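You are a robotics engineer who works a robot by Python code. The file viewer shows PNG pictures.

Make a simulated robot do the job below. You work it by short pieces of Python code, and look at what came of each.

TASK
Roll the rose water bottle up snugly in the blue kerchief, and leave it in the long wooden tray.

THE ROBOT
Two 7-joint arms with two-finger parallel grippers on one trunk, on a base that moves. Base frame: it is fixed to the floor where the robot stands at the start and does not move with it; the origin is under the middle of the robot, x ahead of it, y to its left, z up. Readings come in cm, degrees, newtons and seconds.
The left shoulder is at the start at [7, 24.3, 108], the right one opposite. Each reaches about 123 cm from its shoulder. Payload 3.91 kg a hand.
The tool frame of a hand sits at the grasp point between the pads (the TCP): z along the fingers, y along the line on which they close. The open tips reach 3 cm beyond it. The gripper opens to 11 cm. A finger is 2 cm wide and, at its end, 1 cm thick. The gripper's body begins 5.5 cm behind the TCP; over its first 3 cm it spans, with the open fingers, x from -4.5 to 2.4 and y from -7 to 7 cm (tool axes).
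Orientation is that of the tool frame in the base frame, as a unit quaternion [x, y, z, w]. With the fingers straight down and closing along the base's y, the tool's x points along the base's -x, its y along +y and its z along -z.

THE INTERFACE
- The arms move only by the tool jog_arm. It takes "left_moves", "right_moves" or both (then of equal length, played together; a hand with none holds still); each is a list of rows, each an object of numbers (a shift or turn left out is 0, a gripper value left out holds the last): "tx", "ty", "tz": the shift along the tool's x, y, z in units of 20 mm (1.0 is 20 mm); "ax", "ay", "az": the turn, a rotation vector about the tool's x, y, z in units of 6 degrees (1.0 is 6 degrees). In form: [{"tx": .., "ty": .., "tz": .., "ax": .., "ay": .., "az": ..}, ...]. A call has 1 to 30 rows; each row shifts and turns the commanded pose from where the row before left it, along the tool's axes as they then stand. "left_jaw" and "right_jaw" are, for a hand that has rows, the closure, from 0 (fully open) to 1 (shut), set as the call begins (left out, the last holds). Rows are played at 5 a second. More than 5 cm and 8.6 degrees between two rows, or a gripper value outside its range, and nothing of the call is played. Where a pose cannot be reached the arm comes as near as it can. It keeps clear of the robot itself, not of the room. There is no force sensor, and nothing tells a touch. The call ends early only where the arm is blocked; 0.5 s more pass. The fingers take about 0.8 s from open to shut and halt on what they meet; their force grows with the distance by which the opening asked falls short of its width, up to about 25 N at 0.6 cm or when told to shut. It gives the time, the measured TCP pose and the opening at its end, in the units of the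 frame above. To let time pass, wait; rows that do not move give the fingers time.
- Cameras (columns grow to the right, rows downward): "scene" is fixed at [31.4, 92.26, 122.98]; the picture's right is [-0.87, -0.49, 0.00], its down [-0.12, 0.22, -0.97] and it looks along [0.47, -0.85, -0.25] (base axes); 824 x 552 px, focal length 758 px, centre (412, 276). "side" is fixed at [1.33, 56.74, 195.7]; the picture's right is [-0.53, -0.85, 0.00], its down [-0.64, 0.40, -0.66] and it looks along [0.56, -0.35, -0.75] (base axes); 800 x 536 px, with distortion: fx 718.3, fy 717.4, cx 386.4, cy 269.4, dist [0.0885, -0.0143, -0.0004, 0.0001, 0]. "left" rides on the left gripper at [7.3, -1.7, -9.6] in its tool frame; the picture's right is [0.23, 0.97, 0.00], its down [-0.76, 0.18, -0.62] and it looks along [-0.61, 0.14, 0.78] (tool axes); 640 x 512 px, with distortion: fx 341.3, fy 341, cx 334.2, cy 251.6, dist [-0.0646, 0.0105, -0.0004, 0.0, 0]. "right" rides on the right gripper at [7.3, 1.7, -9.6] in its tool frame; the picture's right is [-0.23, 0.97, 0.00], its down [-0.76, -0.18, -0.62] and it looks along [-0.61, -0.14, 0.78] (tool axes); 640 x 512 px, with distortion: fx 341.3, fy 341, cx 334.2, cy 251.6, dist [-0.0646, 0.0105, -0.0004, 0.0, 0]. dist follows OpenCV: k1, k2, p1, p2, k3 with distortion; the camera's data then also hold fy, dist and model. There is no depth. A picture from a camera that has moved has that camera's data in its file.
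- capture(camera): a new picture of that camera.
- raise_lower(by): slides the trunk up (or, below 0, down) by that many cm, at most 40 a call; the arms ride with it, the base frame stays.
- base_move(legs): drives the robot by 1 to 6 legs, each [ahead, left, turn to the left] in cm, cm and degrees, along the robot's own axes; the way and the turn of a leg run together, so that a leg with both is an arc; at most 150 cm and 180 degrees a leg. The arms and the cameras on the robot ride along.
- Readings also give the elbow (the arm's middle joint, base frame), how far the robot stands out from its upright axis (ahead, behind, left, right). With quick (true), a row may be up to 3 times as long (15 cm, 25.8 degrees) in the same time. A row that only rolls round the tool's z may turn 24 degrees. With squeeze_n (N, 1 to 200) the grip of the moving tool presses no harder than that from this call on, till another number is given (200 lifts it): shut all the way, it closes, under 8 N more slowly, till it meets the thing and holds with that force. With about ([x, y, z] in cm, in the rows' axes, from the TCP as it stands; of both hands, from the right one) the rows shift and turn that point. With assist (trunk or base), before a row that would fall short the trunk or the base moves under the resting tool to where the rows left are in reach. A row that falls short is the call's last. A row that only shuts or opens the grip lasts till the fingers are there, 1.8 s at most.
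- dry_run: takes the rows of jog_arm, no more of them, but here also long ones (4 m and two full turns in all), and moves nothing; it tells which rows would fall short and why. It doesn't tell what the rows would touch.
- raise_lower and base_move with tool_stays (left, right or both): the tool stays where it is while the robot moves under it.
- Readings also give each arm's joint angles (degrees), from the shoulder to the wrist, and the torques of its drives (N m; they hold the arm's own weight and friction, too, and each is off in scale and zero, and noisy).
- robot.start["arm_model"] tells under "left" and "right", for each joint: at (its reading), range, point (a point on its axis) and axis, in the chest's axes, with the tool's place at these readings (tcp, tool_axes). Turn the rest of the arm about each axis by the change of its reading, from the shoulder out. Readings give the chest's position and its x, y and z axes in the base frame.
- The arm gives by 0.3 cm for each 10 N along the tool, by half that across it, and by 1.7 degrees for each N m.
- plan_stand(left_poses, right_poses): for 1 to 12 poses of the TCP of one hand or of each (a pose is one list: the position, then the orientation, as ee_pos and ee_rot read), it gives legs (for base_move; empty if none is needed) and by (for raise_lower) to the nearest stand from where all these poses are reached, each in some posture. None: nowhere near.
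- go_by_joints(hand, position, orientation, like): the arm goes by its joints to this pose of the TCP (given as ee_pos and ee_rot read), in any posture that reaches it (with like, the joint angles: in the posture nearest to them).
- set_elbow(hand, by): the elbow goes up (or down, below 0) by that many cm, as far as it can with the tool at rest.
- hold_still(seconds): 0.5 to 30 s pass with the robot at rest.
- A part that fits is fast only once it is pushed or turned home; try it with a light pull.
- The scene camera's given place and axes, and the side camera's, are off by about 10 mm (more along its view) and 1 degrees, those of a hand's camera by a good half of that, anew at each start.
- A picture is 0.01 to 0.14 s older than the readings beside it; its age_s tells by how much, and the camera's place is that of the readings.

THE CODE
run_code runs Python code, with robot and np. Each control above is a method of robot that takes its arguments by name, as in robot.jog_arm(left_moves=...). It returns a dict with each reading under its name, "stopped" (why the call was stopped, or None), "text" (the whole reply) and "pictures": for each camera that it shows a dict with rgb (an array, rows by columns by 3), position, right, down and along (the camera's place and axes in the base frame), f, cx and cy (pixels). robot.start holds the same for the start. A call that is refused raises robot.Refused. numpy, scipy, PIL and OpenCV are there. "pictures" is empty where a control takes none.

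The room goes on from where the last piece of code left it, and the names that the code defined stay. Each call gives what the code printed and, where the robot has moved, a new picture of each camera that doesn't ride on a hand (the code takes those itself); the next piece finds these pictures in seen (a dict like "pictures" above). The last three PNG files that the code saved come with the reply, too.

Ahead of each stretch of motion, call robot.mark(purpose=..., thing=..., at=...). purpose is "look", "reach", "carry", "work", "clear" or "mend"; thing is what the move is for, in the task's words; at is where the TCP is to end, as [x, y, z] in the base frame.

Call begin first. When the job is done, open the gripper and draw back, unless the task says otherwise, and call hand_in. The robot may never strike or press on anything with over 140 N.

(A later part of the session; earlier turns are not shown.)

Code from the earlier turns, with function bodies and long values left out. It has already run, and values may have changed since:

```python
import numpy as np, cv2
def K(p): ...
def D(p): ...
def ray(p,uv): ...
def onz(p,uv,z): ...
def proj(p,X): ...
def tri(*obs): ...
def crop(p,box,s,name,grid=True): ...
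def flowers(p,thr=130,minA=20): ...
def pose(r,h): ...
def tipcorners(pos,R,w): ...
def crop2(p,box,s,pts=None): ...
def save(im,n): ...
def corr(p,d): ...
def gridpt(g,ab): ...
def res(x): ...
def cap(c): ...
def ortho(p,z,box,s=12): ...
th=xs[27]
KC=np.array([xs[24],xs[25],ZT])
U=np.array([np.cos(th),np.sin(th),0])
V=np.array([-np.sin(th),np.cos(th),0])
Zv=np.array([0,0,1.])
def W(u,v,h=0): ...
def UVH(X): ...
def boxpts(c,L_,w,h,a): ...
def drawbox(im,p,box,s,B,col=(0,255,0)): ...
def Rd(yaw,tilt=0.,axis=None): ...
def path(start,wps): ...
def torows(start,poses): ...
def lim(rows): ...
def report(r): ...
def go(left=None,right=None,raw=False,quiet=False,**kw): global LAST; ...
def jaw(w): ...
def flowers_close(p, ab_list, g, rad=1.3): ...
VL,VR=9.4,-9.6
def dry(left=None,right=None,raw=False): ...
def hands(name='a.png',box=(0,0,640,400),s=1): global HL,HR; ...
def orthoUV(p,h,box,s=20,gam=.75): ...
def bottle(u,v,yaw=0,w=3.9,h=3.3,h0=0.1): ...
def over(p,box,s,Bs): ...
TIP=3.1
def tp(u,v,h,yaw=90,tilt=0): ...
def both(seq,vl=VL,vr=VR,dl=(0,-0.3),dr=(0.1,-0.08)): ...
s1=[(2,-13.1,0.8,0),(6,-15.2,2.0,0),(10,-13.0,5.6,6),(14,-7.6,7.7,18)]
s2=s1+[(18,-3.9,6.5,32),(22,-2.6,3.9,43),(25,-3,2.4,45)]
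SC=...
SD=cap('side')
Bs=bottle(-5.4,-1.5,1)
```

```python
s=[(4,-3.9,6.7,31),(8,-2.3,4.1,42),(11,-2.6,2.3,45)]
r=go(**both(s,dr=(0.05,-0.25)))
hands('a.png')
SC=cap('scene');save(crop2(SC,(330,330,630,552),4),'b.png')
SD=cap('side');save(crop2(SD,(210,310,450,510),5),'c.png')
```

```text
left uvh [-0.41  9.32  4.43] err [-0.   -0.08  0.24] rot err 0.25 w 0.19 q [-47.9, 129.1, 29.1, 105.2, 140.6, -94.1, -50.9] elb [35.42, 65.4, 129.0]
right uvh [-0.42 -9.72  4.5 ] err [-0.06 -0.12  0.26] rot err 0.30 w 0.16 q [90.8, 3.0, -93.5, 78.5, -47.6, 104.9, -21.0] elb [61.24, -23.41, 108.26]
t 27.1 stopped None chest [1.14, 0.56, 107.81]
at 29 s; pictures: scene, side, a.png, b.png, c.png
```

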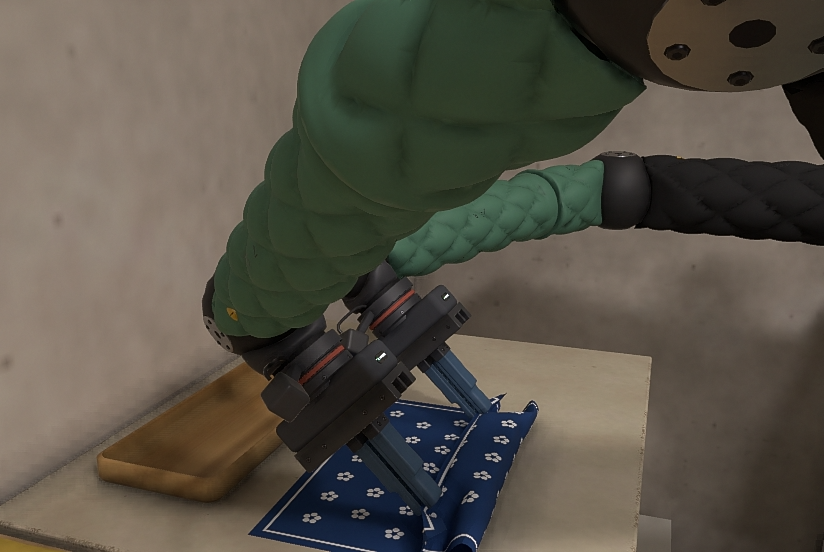

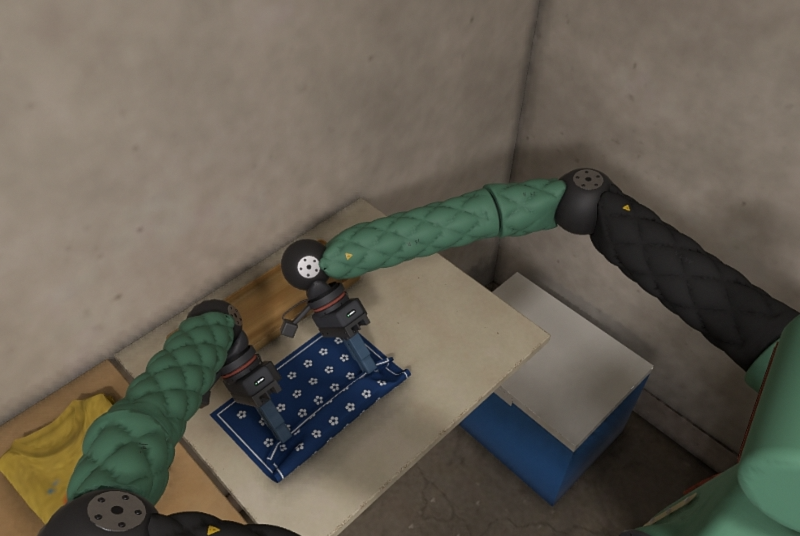

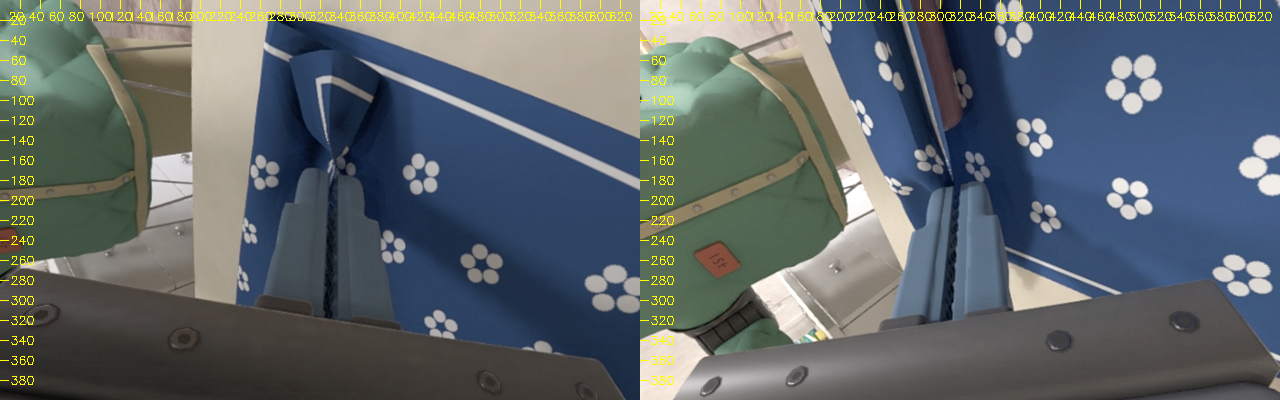

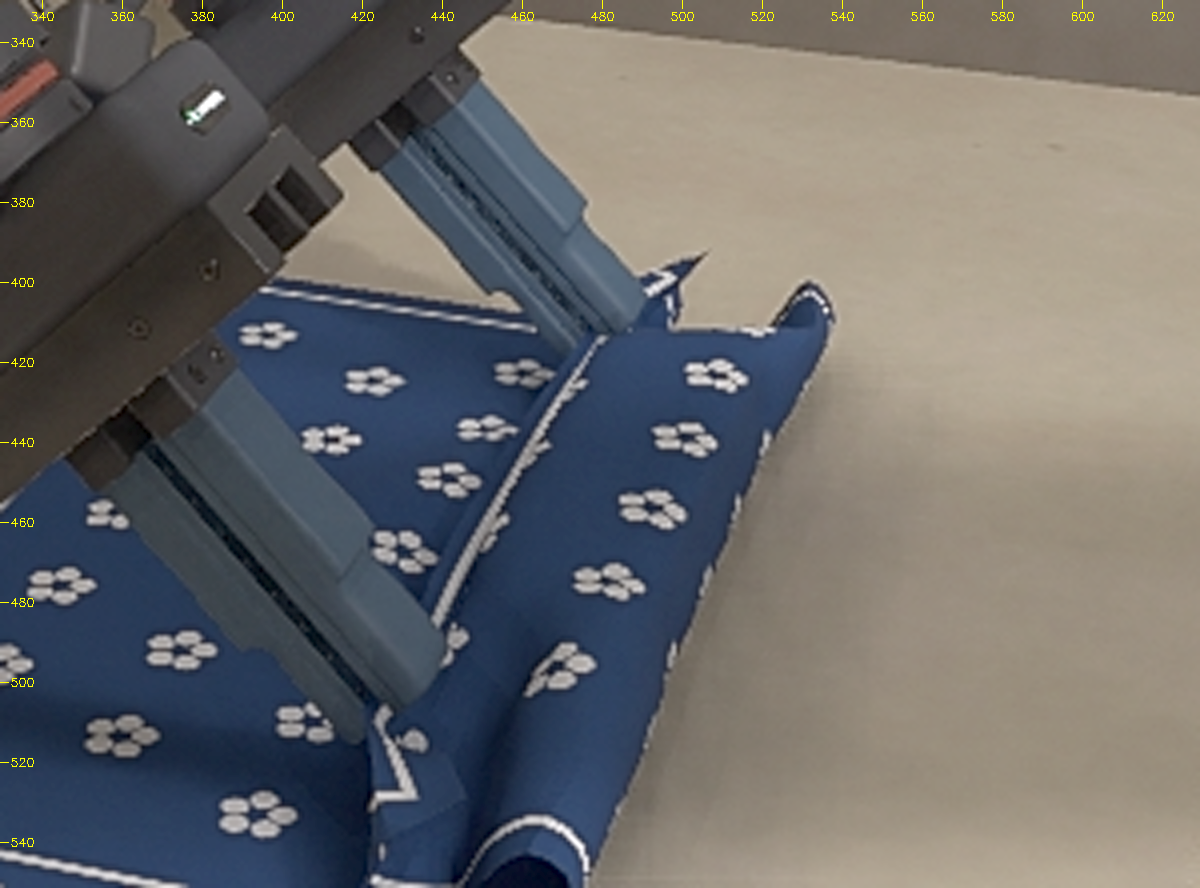

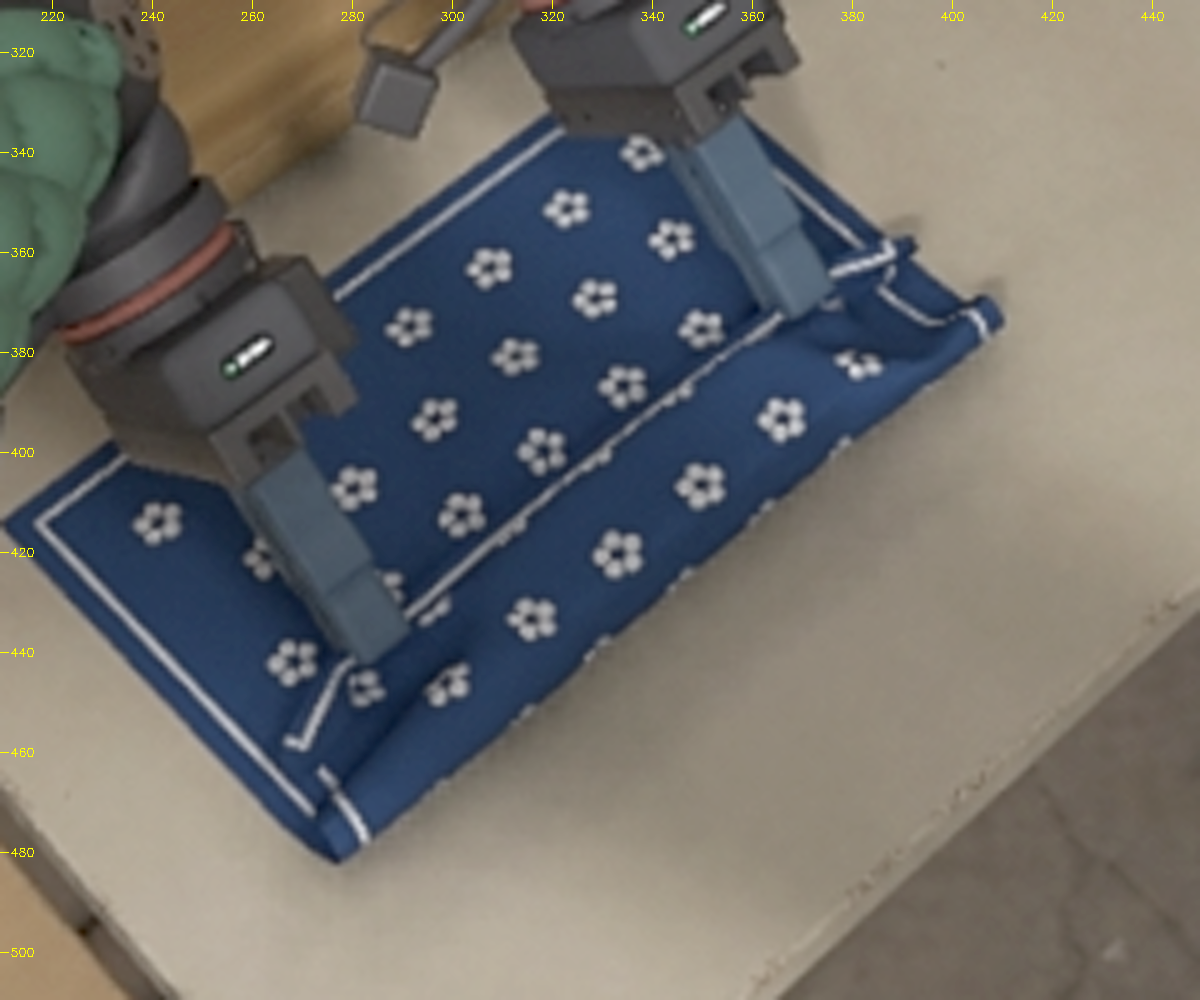

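```python
robot.mark(purpose='clear',thing='hem of the blue kerchief',at=list(map(float,tp(2.5,VR,7,90,25)[0])))
s=[(3,-2.5,2.4,45),(6,0.0,3.2,42),(10,2.3,6.8,28)]
r=go(**both(s,dr=(0.05,-0.25)),left_jaw=jaw(2.0),right_jaw=jaw(2.0))
hands('a.png')
SC=cap('scene');save(crop2(SC,(330,330,630,552),4),'b.png')
SD=cap('side');save(crop2(SD,(210,310,450,510),5),'c.png')
```

```text
left uvh [3.78 9.37 9.37] err [ 0.02 -0.03  0.13] rot err 0.23 w 1.98 q [-41.6, 128.1, 30.7, 105.3, 132.8, -88.0, -49.5] elb [32.47, 65.41, 131.79]
right uvh [ 3.64 -9.66  9.57] err [-0.17 -0.06  0.28] rot err 0.22 w 1.97 q [99.8, 2.9, -96.1, 78.9, -54.5, 98.3, -24.8] elb [60.35, -23.31, 116.46]
t 32.3 stopped None chest [1.14, 0.57, 107.76]
at 32 s; pictures: scene, side, a.png, b.png, c.png
```

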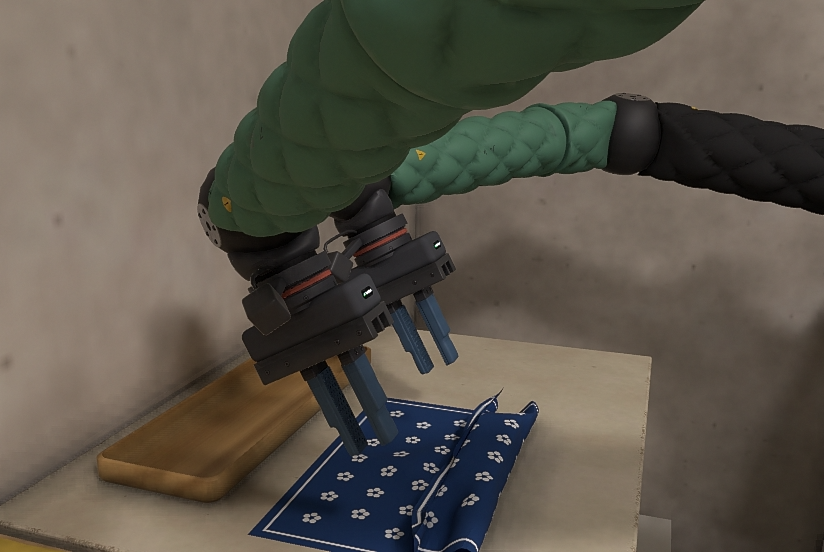

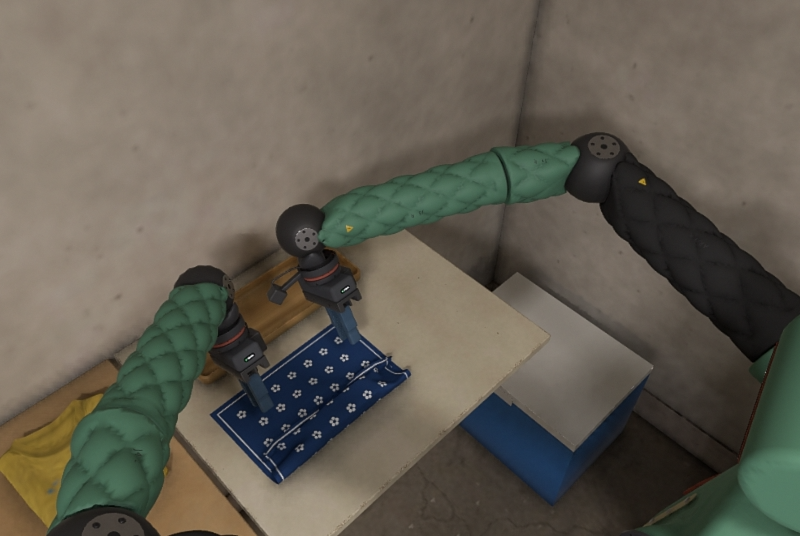

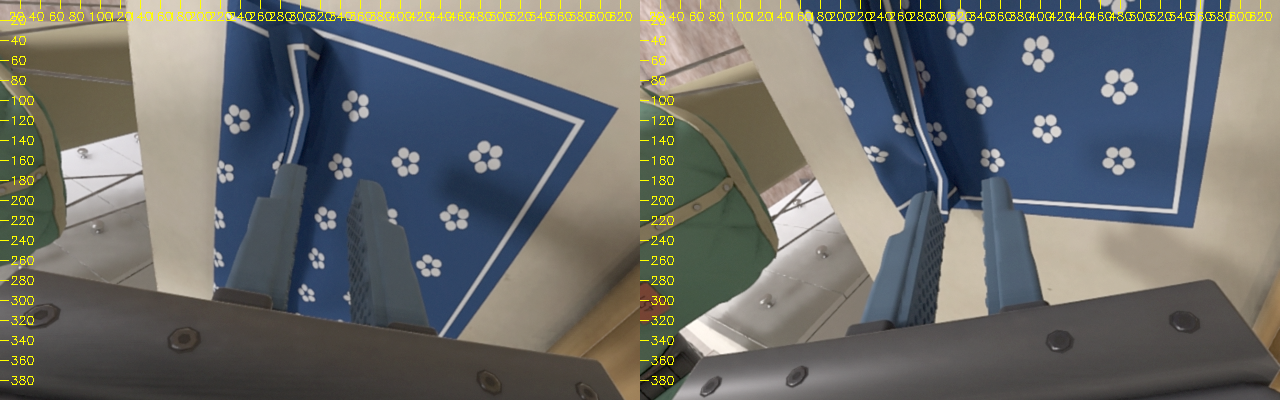

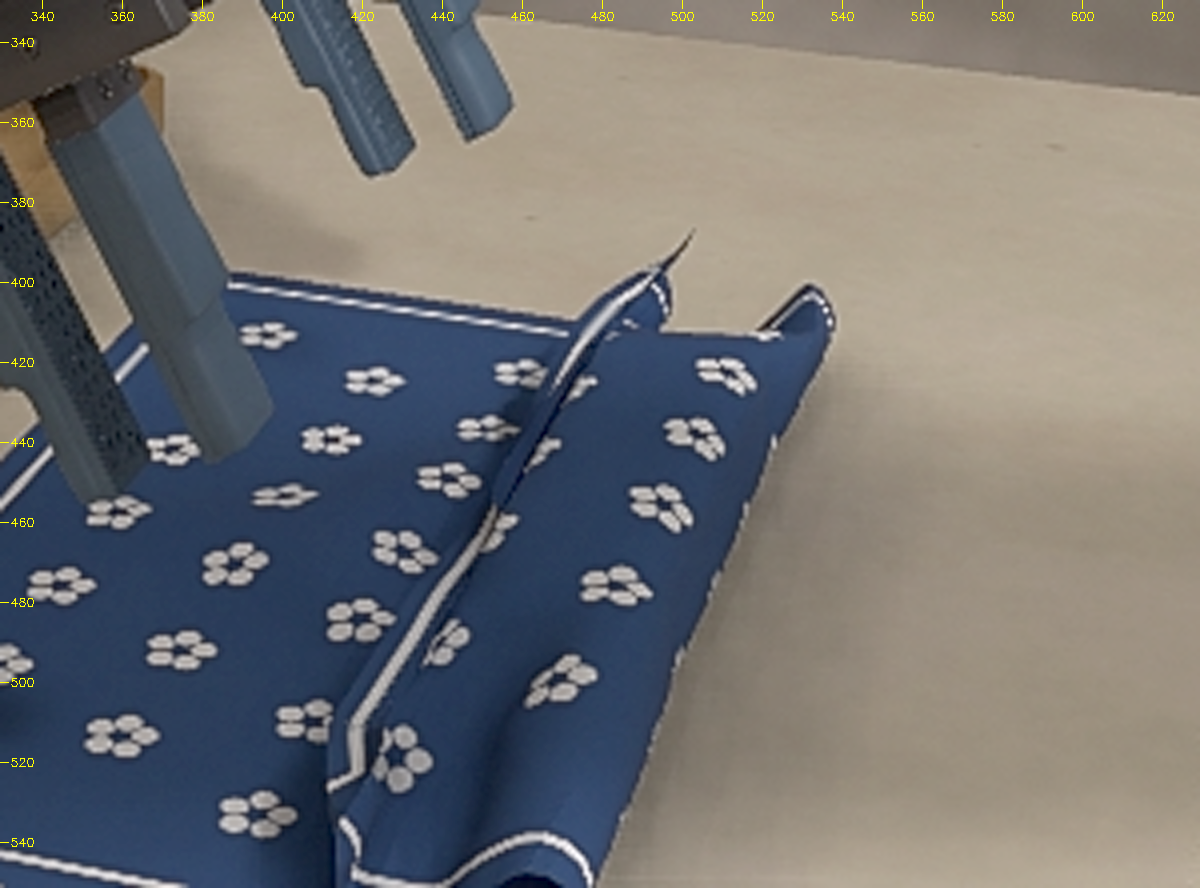

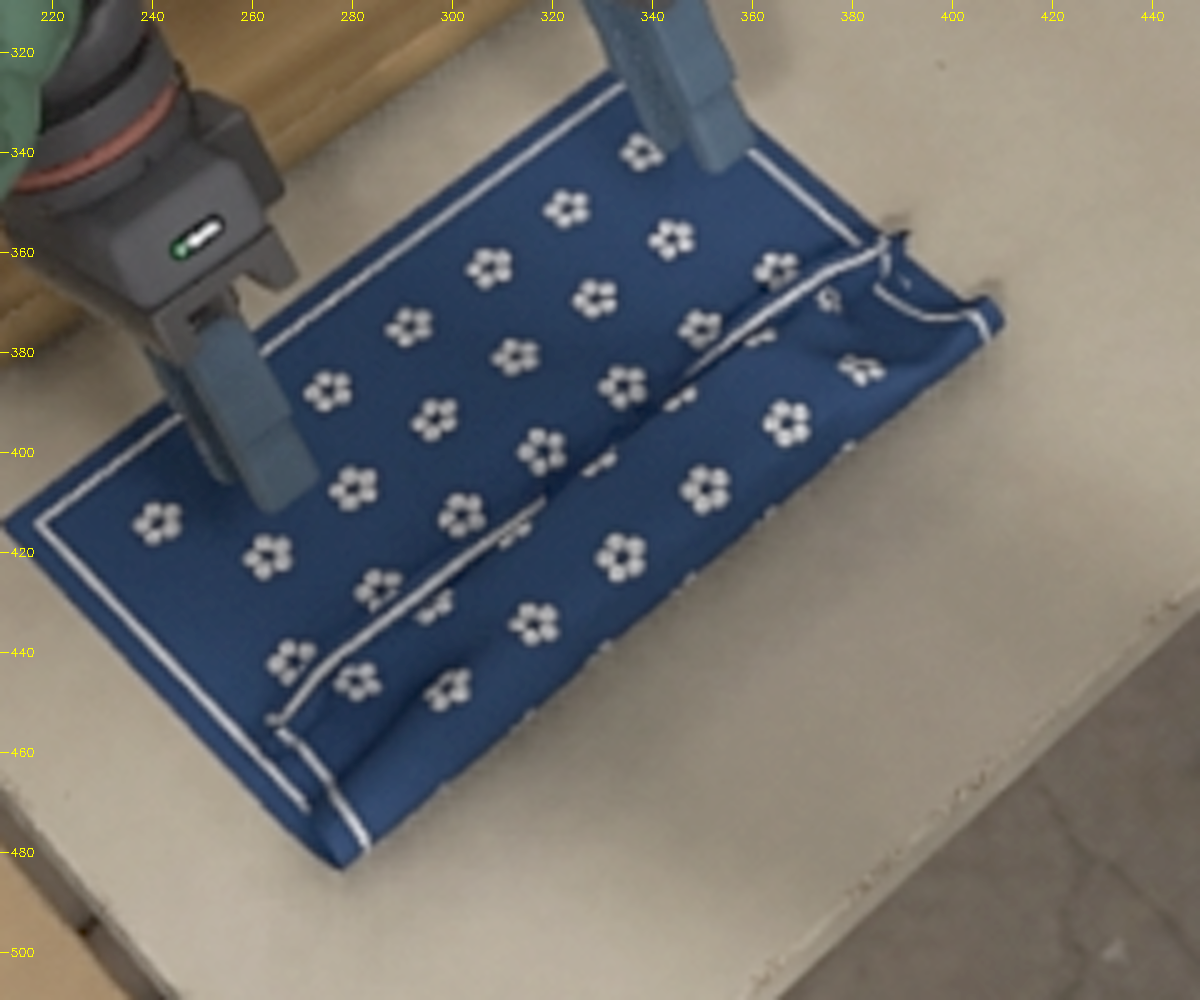

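```python
Bs=bottle(-5.15,-1.5,1)
save(np.hstack([over(HL,(190,0,400,330),3,Bs),over(HR,(140,0,350,330),3,Bs)]),'a.png')
save(over(SC,(390,380,560,552),6,Bs),'b.png')
fl=[((511,423),(382,383.5)),((502.5,439),(367,394)),((495.5,456),(350.5,407.5)),((484,476),(334,421)),((471,499.5),(316,434)),((441,490),(296,431.5)),((430,519),(281,446)),((503,387),(391,356)),((491,399.5),(386,359)),((418,523),(265,453.5))]
for a,b in fl:
    X,e=tri((SC,a),(SD,b));print(a,UVH(X),e)
print('right corner stripe',UVH(tri((SC,(491,399.5)),(SD,(386,359)),(HR,(304,212)))[0]))
print('left corner stripe',UVH(tri((SC,(418,523)),(SD,(265,453.5)),(HL,(296,47)))[0]))
```

```text
(511, 423) [-5.6  -9.8   1.45] [0.03, 0.03]
(502.5, 439) [-5.31 -6.58  1.14] [0.06, 0.06]
(495.5, 456) [-5.39 -2.71  1.2 ] [0.11, 0.11]
(484, 476) [-5.17  0.88  0.87] [0.05, 0.05]
(471, 499.5) [-4.81  4.5   0.46] [0.12, 0.12]
(441, 490) [-2.92  7.11  2.34] [0.02, 0.02]
(430, 519) [-2.89 10.27  1.47] [0.03, 0.03]
(503, 387) [ -3.73 -13.86   3.69] [0.06, 0.06]
(491, 399.5) [ -2.63 -13.57   2.09] [0.08, 0.08]
(418, 523) [-2.83 13.24  2.85] [0.02, 0.02]
right corner stripe [ -2.73 -13.48   2.28]
left corner stripe [-2.81 13.34  2.85]
at 32 s; pictures: a.png, b.png
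```

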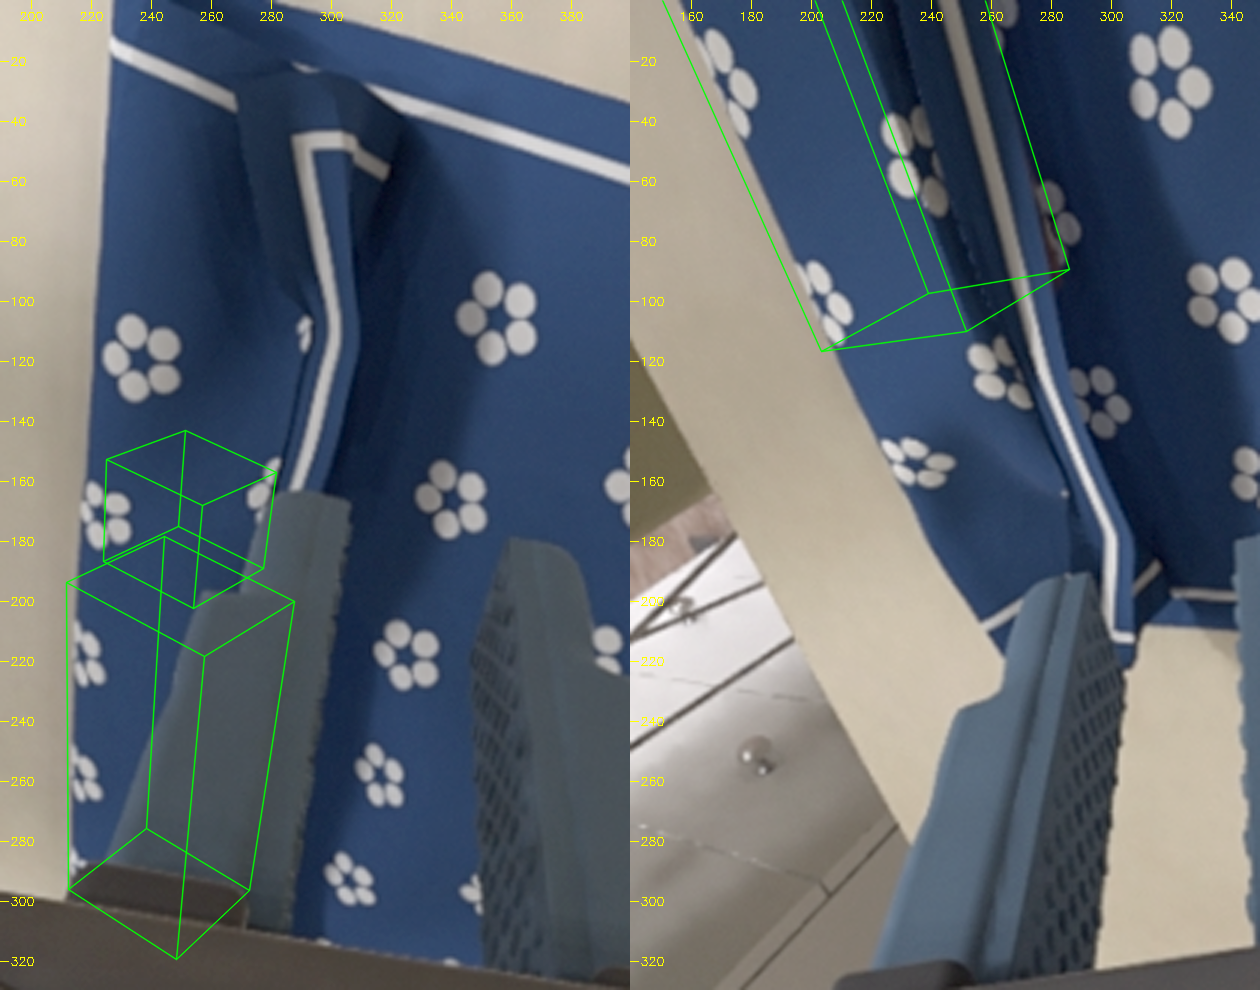

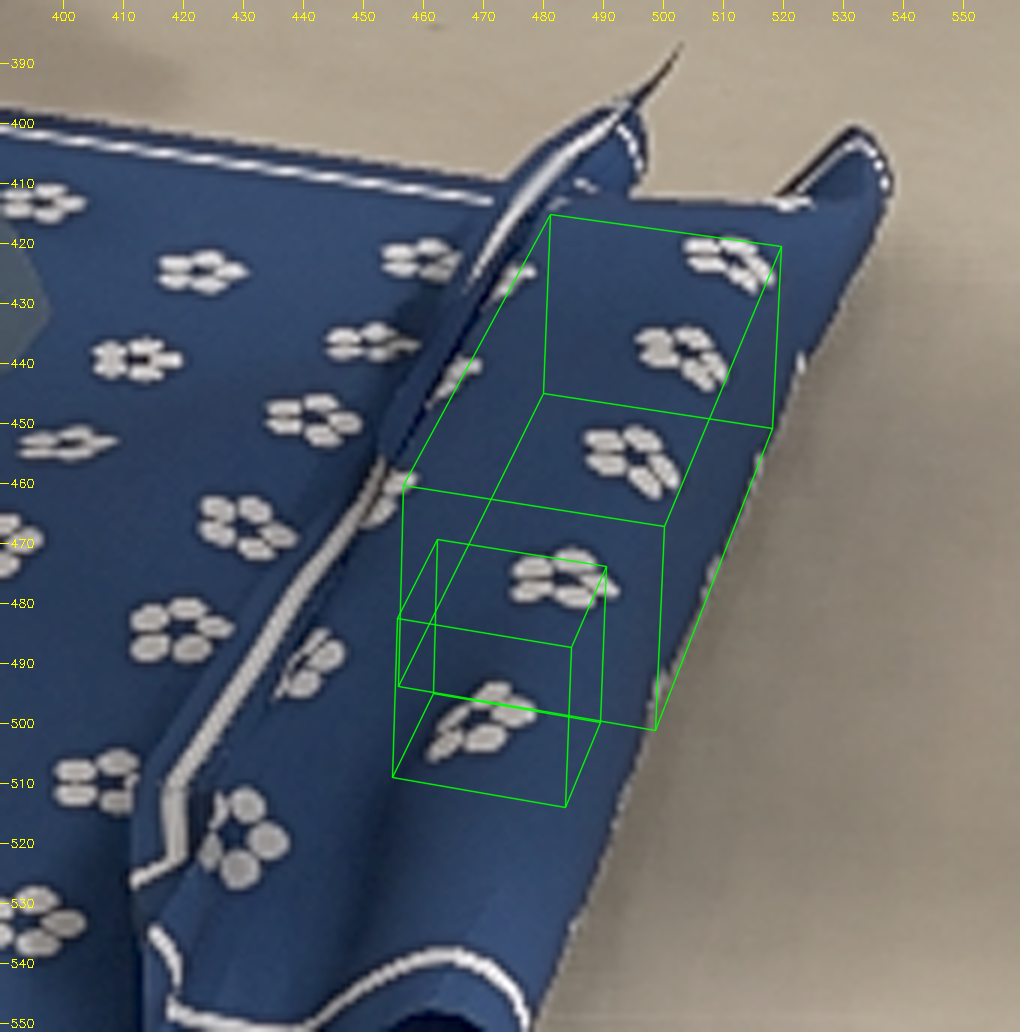

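```python
def curve_tri(p1,pts1,p2,poly):
    poly=np.array(poly,float);t=np.linspace(0,len(poly)-1,300)
    dense=np.stack([np.interp(t,range(len(poly)),poly[:,i]) for i in(0,1)],1)
    for a in pts1:
        best=min((tri((p1,a),(p2,b)) + (b,) for b in dense),key=lambda z:z[1][0])
        print(a,UVH(best[0]),best[1],best[2])
sidepoly=[(265,453.5),(276,442.5),(296,426.5),(318,410),(349,382),(372,365.5),(386,359)]
curve_tri(SC,[(419,510),(430,492),(440,476),(450,464),(471,421),(478,411)],SD,sidepoly)
curve_tri(HR,[(247,2),(259,55),(272,105),(286,150),(300,180)],SD,sidepoly)
curve_tri(HL,[(296,75),(302,110),(295,140),(290,160)],SD,sidepoly)
fl=[((511,423),(367,394)),((502.5,439),(350.5,407.5)),((495.5,456),(334,421)),((484,476),(316,434)),((471,499.5),(299,447)),((475,425),(361.5,377)),((465,442),(345.5,390)),((455,462),(329.5,402.5)),((455,462),(312.5,416.5))]
for a,b in fl:
    X,e=tri((SC,a),(SD,b));print(a,UVH(X),e)
```

```text
(419, 510) [ 2.51 -3.91 -6.97] [0.0, 0.0] [328.89 400.17]
(430, 492) [ 1.11 -3.08 -4.18] [0.0, 0.0] [329.51 399.61]
(440, 476) [-0.21 -2.01 -1.59] [0.0, 0.0] [328.89 400.17]
(450, 464) [-5.05 12.41  7.83] [0.0, 0.0] [274.27 444.23]
(471, 421) [-2.73 -3.76  3.89] [0.0, 0.0] [344.44 386.12]
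(478, 411) [-3.76 -2.14  5.79] [0.0, 0.0] [340.71 389.49]
(247, 2) [-2.1  -1.94  2.32] [0.01, 0.01] [334.48 395.11]
(259, 55) [-2.11 -4.11  2.64] [0.02, 0.02] [343.82 386.68]
(272, 105) [-2.17 -6.5   2.82] [0.01, 0.01] [354.38 378.14]
(286, 150) [-2.27 -9.03  2.77] [0.02, 0.02] [365.46 370.19]
(300, 180) [ -2.28 -11.16   2.4 ] [0.01, 0.01] [374.48 364.35]
(296, 75) [-2.6  12.27  2.67] [0.01, 0.01] [269.19 449.31]
(302, 110) [-2.17 10.62  2.22] [0.02, 0.02] [276.07 442.45]
(295, 140) [-2.22  8.93  2.32] [0.0, 0.0] [284.49 435.7 ]
(290, 160) [-2.27  7.71  2.41] [0.01, 0.01] [290.52 430.89]
(511, 423) [-6.31 -5.67  3.41] [0.0, 0.0]
(502.5, 439) [-6.28 -1.93  3.41] [0.03, 0.03]
(495.5, 456) [-6.37  1.76  3.5 ] [0.01, 0.01]
(484, 476) [-6.14  5.38  3.4 ] [0.06, 0.06]
(471, 499.5) [-5.83  8.69  2.97] [0.08, 0.08]
(475, 425) [-2.14 -8.13  1.42] [0.02, 0.02]
(465, 442) [-2.05 -4.42  1.21] [0.03, 0.03]
(455, 462) [-1.91 -0.92  0.81] [0.06, 0.06]
(455, 462) [-3.17  3.7   3.31] [0.0, 0.0]
at 32 s; pictures: none, as the robot has not moved
```

```python
def curve_tri(p1,pts1,p2,poly):
    poly=np.array(poly,float);t=np.linspace(0,len(poly)-1,400)
    dense=np.stack([np.interp(t,range(len(poly)),poly[:,i]) for i in(0,1)],1)
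    for a in pts1:
        c=[tri((p1,a),(p2,b)) + (b,) for b in dense]
        c=[z for z in c if 0<UVH(z[0])[2]<6]
        if c: best=min(c,key=lambda z:z[1][0]);print(a,UVH(best[0]),best[1],best[2])
scpoly=[(419,522),(419,510),(430,492),(440,476),(450,464),(454,455),(469,424),(478,411),(491,399.5)]
curve_tri(HR,[(247,2),(259,55),(272,105),(286,150),(300,180)],SC,scpoly)
curve_tri(HL,[(296,75),(302,110),(295,140),(290,160)],SC,scpoly)
for a in [(430,492),(440,476),(450,464),(471,421)]:
    o,d=ray(SC,a);o=UVH(o);d=np.array([d@U,d@V,d[2]])
    print(a,[o+d*(u-o[0])/d[0] for u in(-2.0,-2.3,-2.6)])
save(crop2(HR,(150,0,350,150),7),'a.png')
save(crop2(SD,(260,350,410,470),9),'b.png')
```

```text
(247, 2) [-2.12 -1.93  2.27] [0.01, 0.01] [459.6  443.42]
(259, 55) [-2.14 -4.14  2.62] [0.01, 0.01] [465.92 430.37]
(272, 105) [-2.19 -6.51  2.78] [0.0, 0.0] [472.2  419.37]
(286, 150) [-2.29 -9.05  2.74] [0.01, 0.01] [479.01 410.11]
(300, 180) [ -2.33 -11.2    2.34] [0.0, 0.0] [483.96 405.73]
(296, 75) [-2.61 12.25  2.65] [0.0, 0.0] [419.   517.91]
(302, 110) [-2.1  10.64  2.35] [0.0, 0.0] [419.25 509.59]
(295, 140) [-2.15  8.98  2.43] [0.01, 0.01] [425.86 498.77]
(290, 160) [-2.2   7.78  2.52] [0.0, 0.0] [430.85 490.64]
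(430, 492) [array([-2.  ,  7.33,  2.11]), array([-2.3 ,  8.34,  2.72]), array([-2.6 ,  9.34,  3.33])]
(440, 476) [array([-2.  ,  4.33,  2.05]), array([-2.3 ,  5.39,  2.66]), array([-2.6 ,  6.45,  3.26])]
(450, 464) [array([-2.  ,  1.02,  1.55]), array([-2.3 ,  2.14,  2.17]), array([-2.6 ,  3.26,  2.79])]
(471, 421) [array([-2.  , -6.8 ,  2.44]), array([-2.3 , -5.54,  3.04]), array([-2.6 , -4.28,  3.64])]
at 32 s; pictures: a.png, b.png
```

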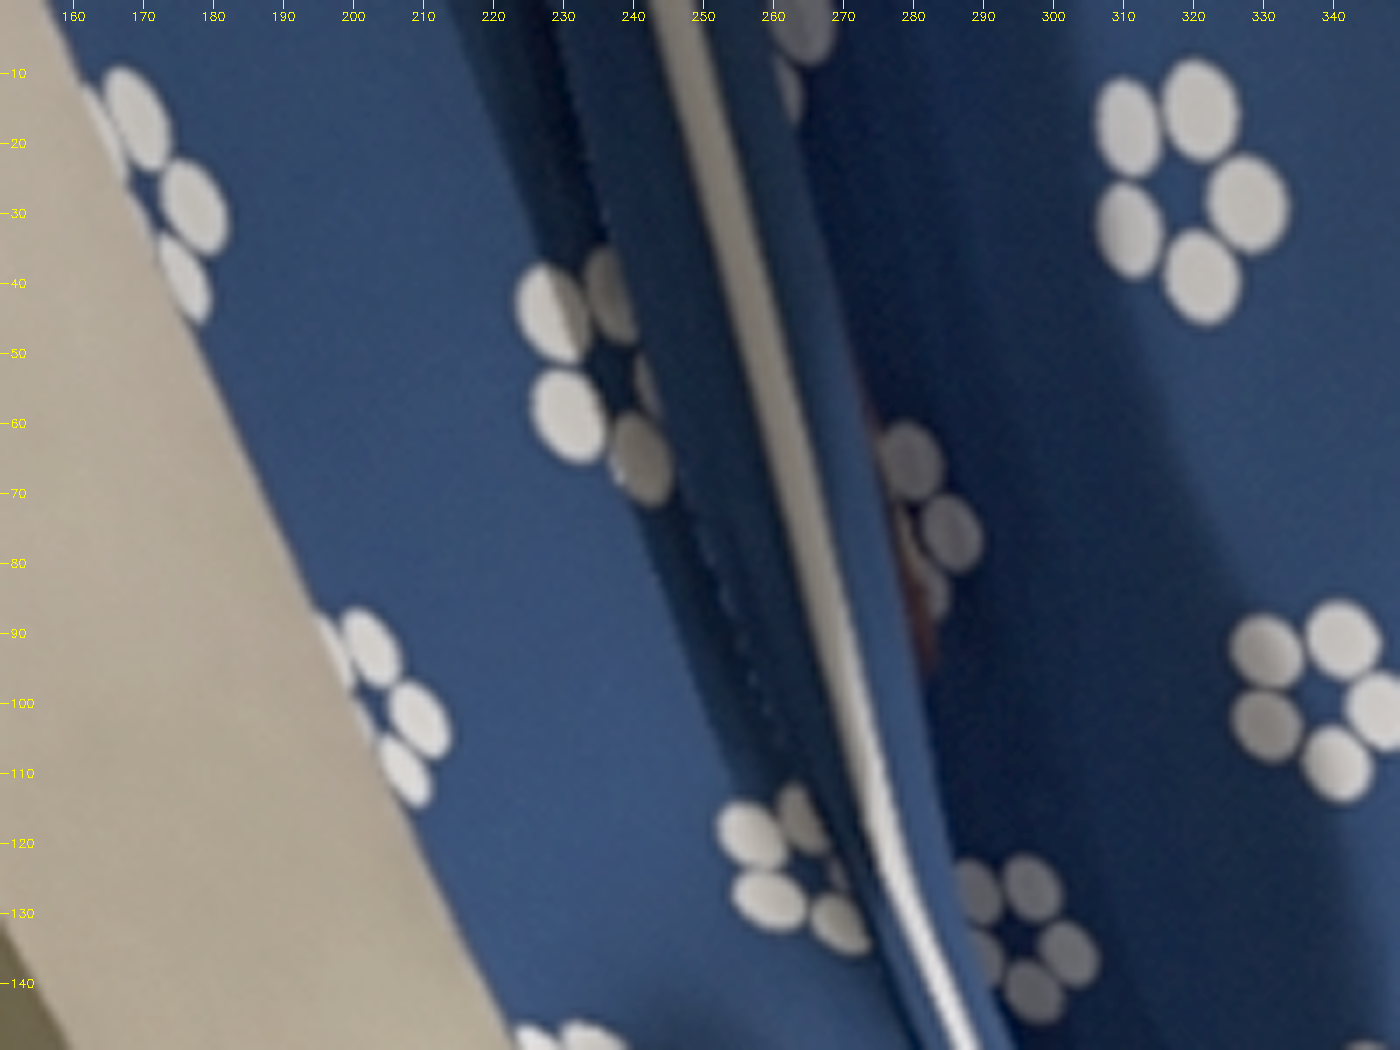

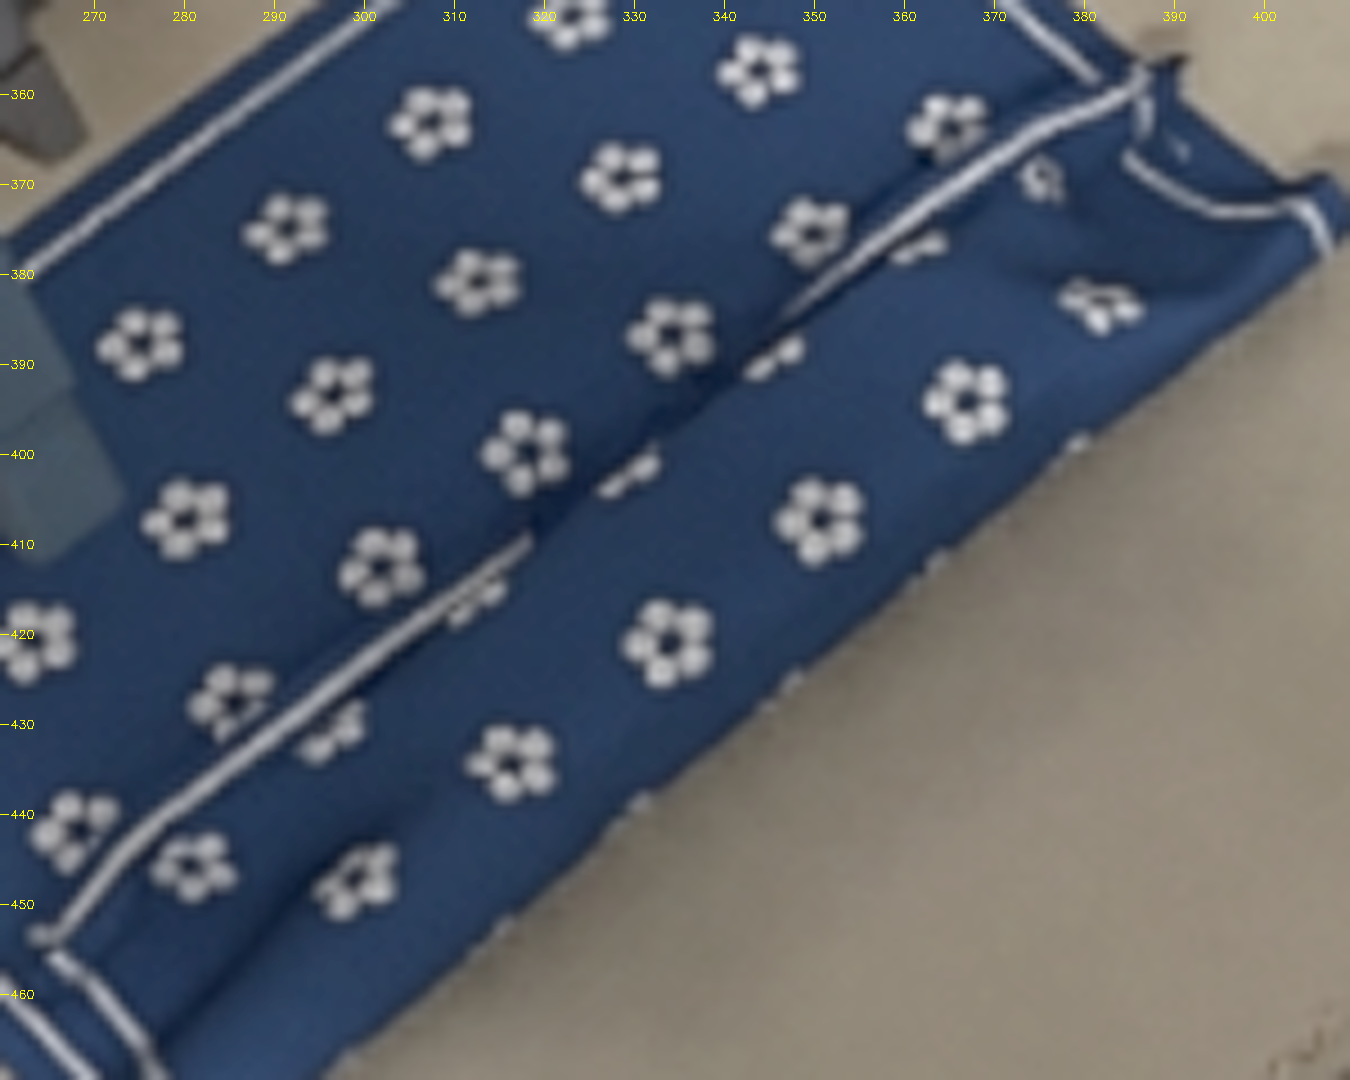

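```python
WO=9.4;VB=-1.2;TIPE=3.25;HOFF=-0.22
def pad(u,h,v=None,w=None,tilt=0,yaw=90):
    """pose that puts the tip edge of the rear finger's pad at (u,h)"""
    R=Rd(yaw,tilt);w=WO if w is None else w
    fw=R[:,1]*np.sign(R[:,1]@U)
    return W(u+0.08,VB if v is None else v,h+HOFF)+fw*w/2-R[:,2]*TIPE,R
robot.mark(purpose='reach',thing='rose water bottle under the flap of the kerchief',at=list(map(float,pad(-7.7,2.0)[0])))
wr=[(6,*pad(-6.3,6.6,-4.5,tilt=10)),(10,*pad(-8.2,5.0,-1.4,tilt=0)),(14,*pad(-7.8,2.0))]
wl=[(7,W(3.5,18,14),Rd(90,12)),(14,W(4,25,17),Rd(90,0))]
if dry(left=wl,right=wr):
    r=go(left=wl,right=wr,right_jaw=jaw(WO))
    def look(Bs=(),box=(330,330,630,552),sbox=(210,290,450,510),hb=(0,0,640,360)):
        global HL,HR,SC,SD
        HL,HR,SC,SD=cap('left'),cap('right'),cap('scene'),cap('side')
        save(over(HR,hb,2,Bs),'a.png');save(over(SC,box,4,Bs),'b.png');save(over(SD,sbox,4,Bs),'c.png')
    look(Bs[:1])
```

```text
every row is in reach [(np.float64(1.87), np.float64(3.05)), (np.float64(1.55), np.float64(3.96))]
left uvh [ 3.93 24.93 17.19] err [-0.07 -0.07  0.19] rot err 0.18 w 1.98 q [-17.2, 108.2, 23.1, 110.6, 107.5, -88.3, -52.2] elb [15.47, 75.37, 124.1]
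right uvh [-2.96 -1.35  5.2 ] err [ 0.06 -0.15  0.17] rot err 0.23 w 9.41 q [105.1, -0.5, -100.7, 95.7, -76.0, 77.7, -7.6] elb [59.33, -20.1, 121.18]
t 36.2 stopped None chest [0.87, 0.73, 107.76]
at 36 s; pictures: scene, side, a.png, b.png, c.png
```

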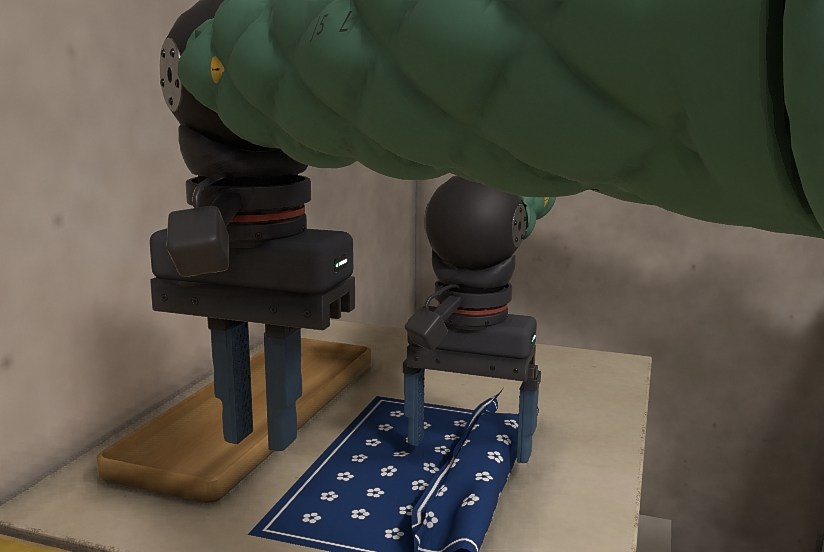

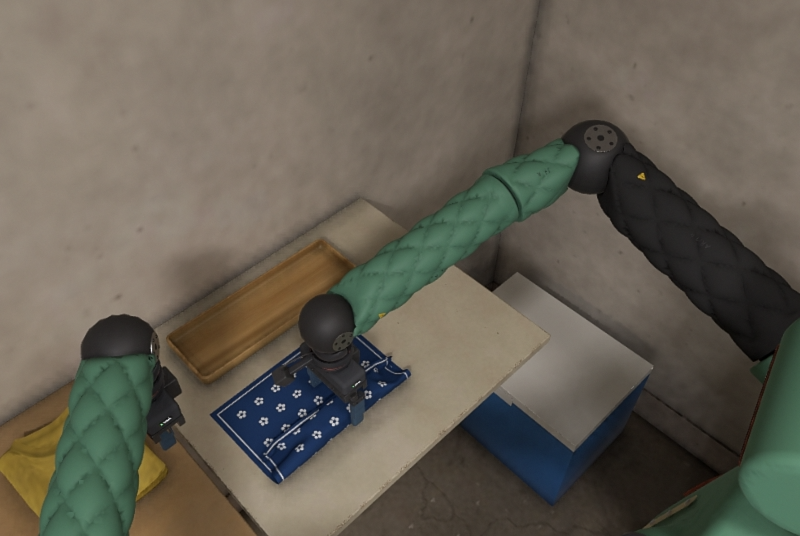

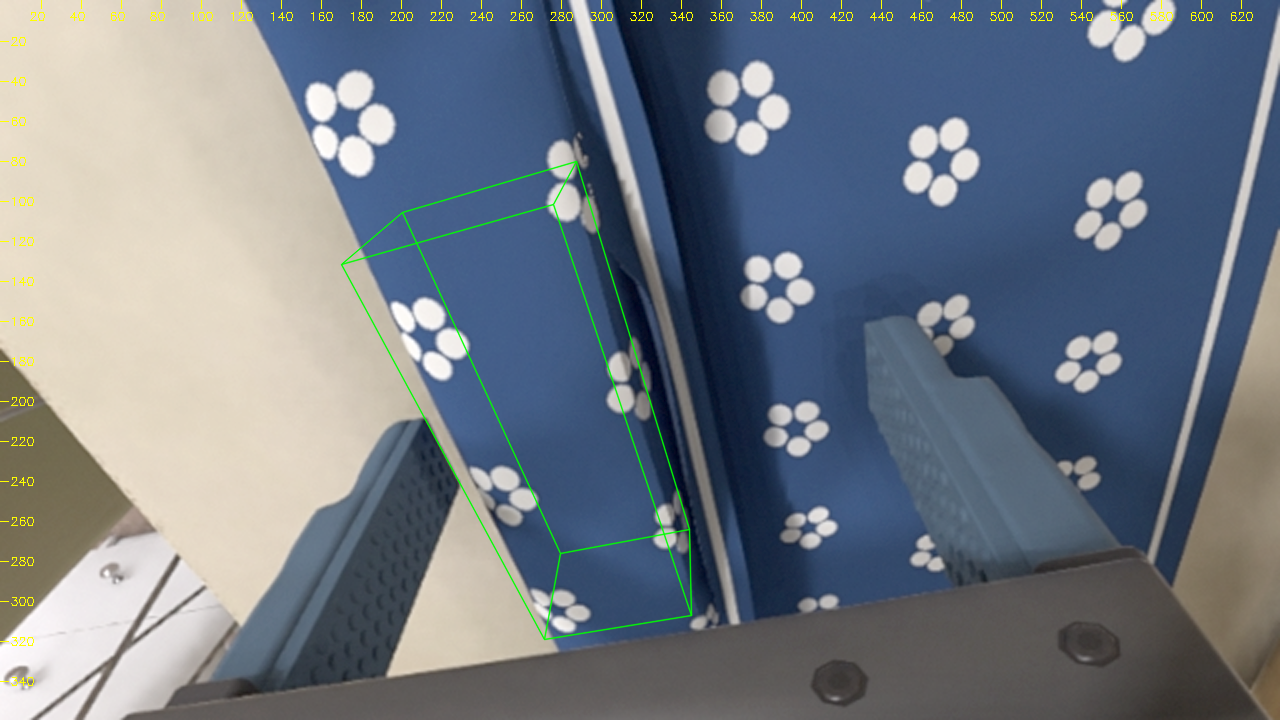

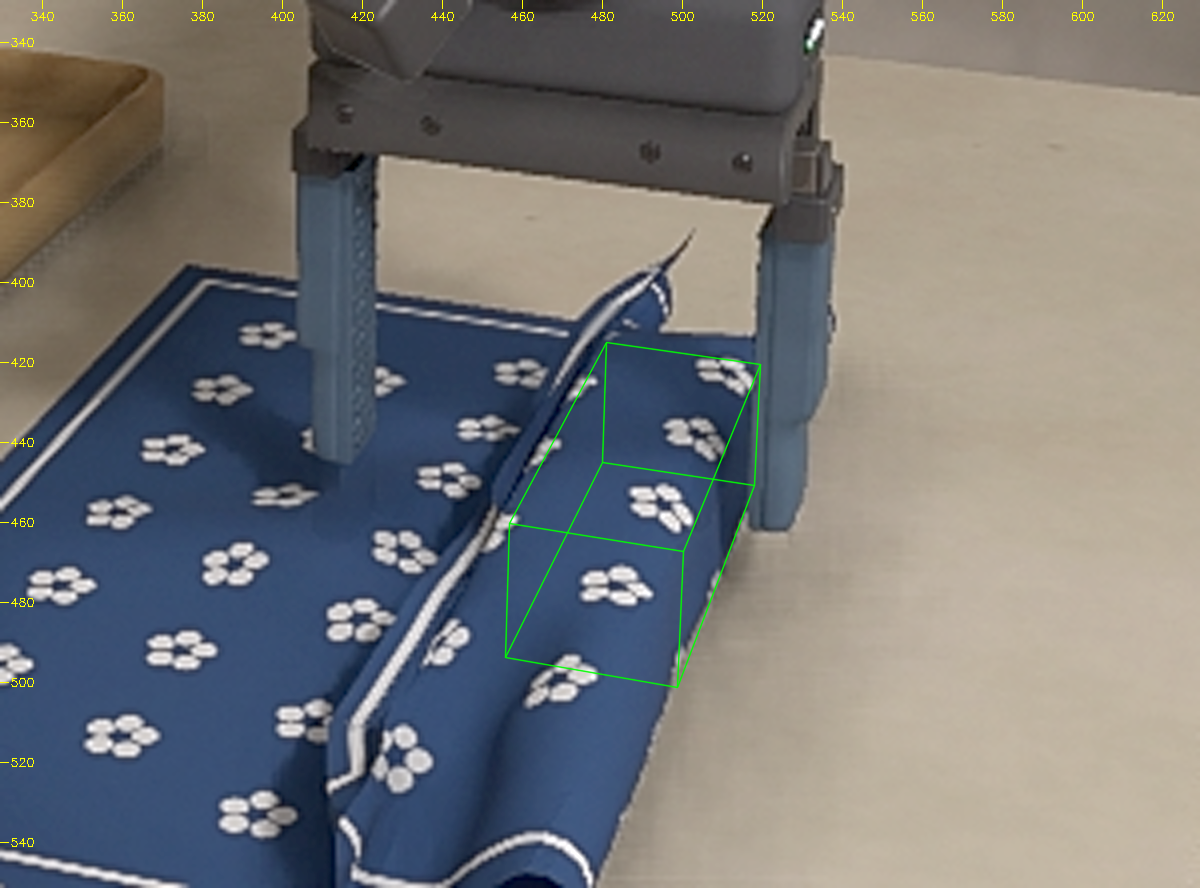

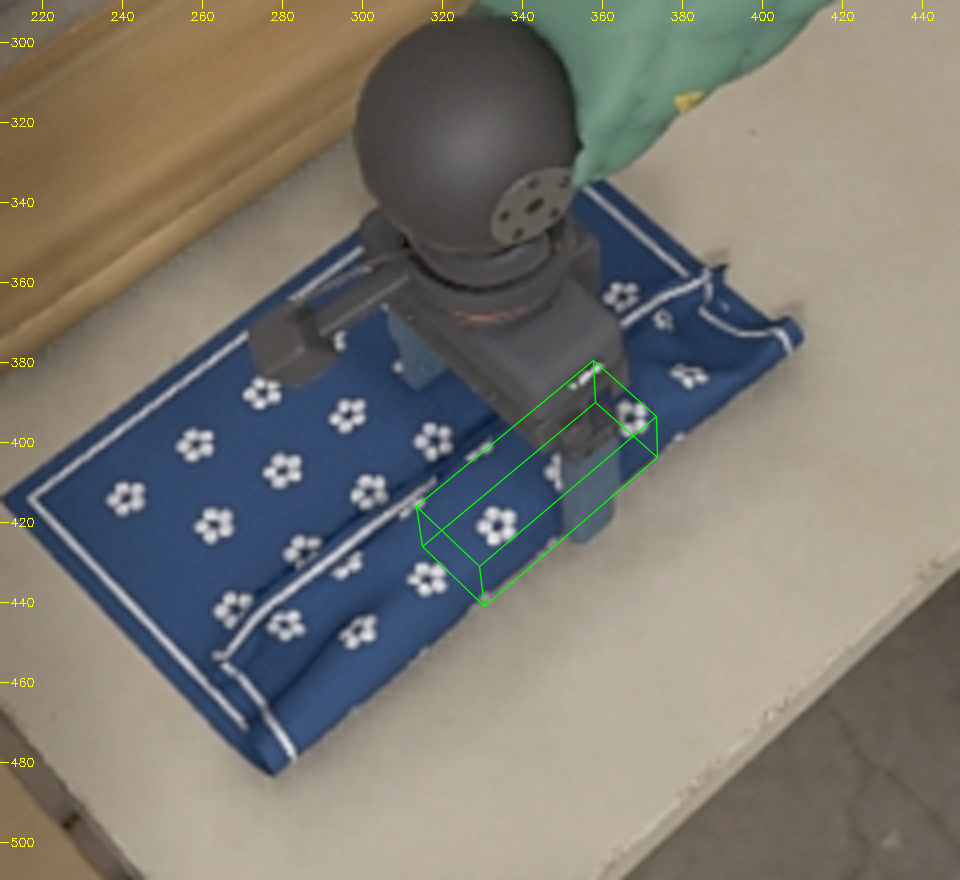

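```python
def arc(uc,a,ths,z0,z1,hC=0.6,rr=0.6,ro=0.68,**k):
    out=[]
    for t in ths:
        T=np.radians(t);z=z0+(z1-z0)*min(1,t/25);x=-(2*a+ro)
        out.append(pad(uc+a+rr*T+x*np.cos(T)+z*np.sin(T),hC-x*np.sin(T)+z*np.cos(T),**k))
    return out
robot.mark(purpose='work',thing='roll the rose water bottle up in the blue kerchief',at=list(map(float,arc(-5.05,1.4,[75],1.4,1.8)[0][0])))
ps=[pad(-7.45,2.0)]+arc(-5.0,1.4,[0,4,10,17,24,30],1.4,1.8)
r=go(right=ps,raw=True)
look()
```

```text
left uvh [ 3.93 24.92 17.19] err [-0.07 -0.08  0.19] rot err 0.18 w 1.98 q [-17.3, 108.1, 23.0, 110.7, 107.4, -88.2, -52.1] elb [15.94, 74.97, 124.29]
right uvh [-0.52 -1.27  7.04] err [ 0.1  -0.07  0.11] rot err 0.29 w 9.41 q [105.7, -0.7, -100.2, 92.5, -74.7, 78.9, -10.6] elb [59.2, -20.01, 121.81]
t 37.9 stopped None chest [0.91, 0.59, 107.84]
at 38 s; pictures: scene, side, a.png, b.png, c.png
```

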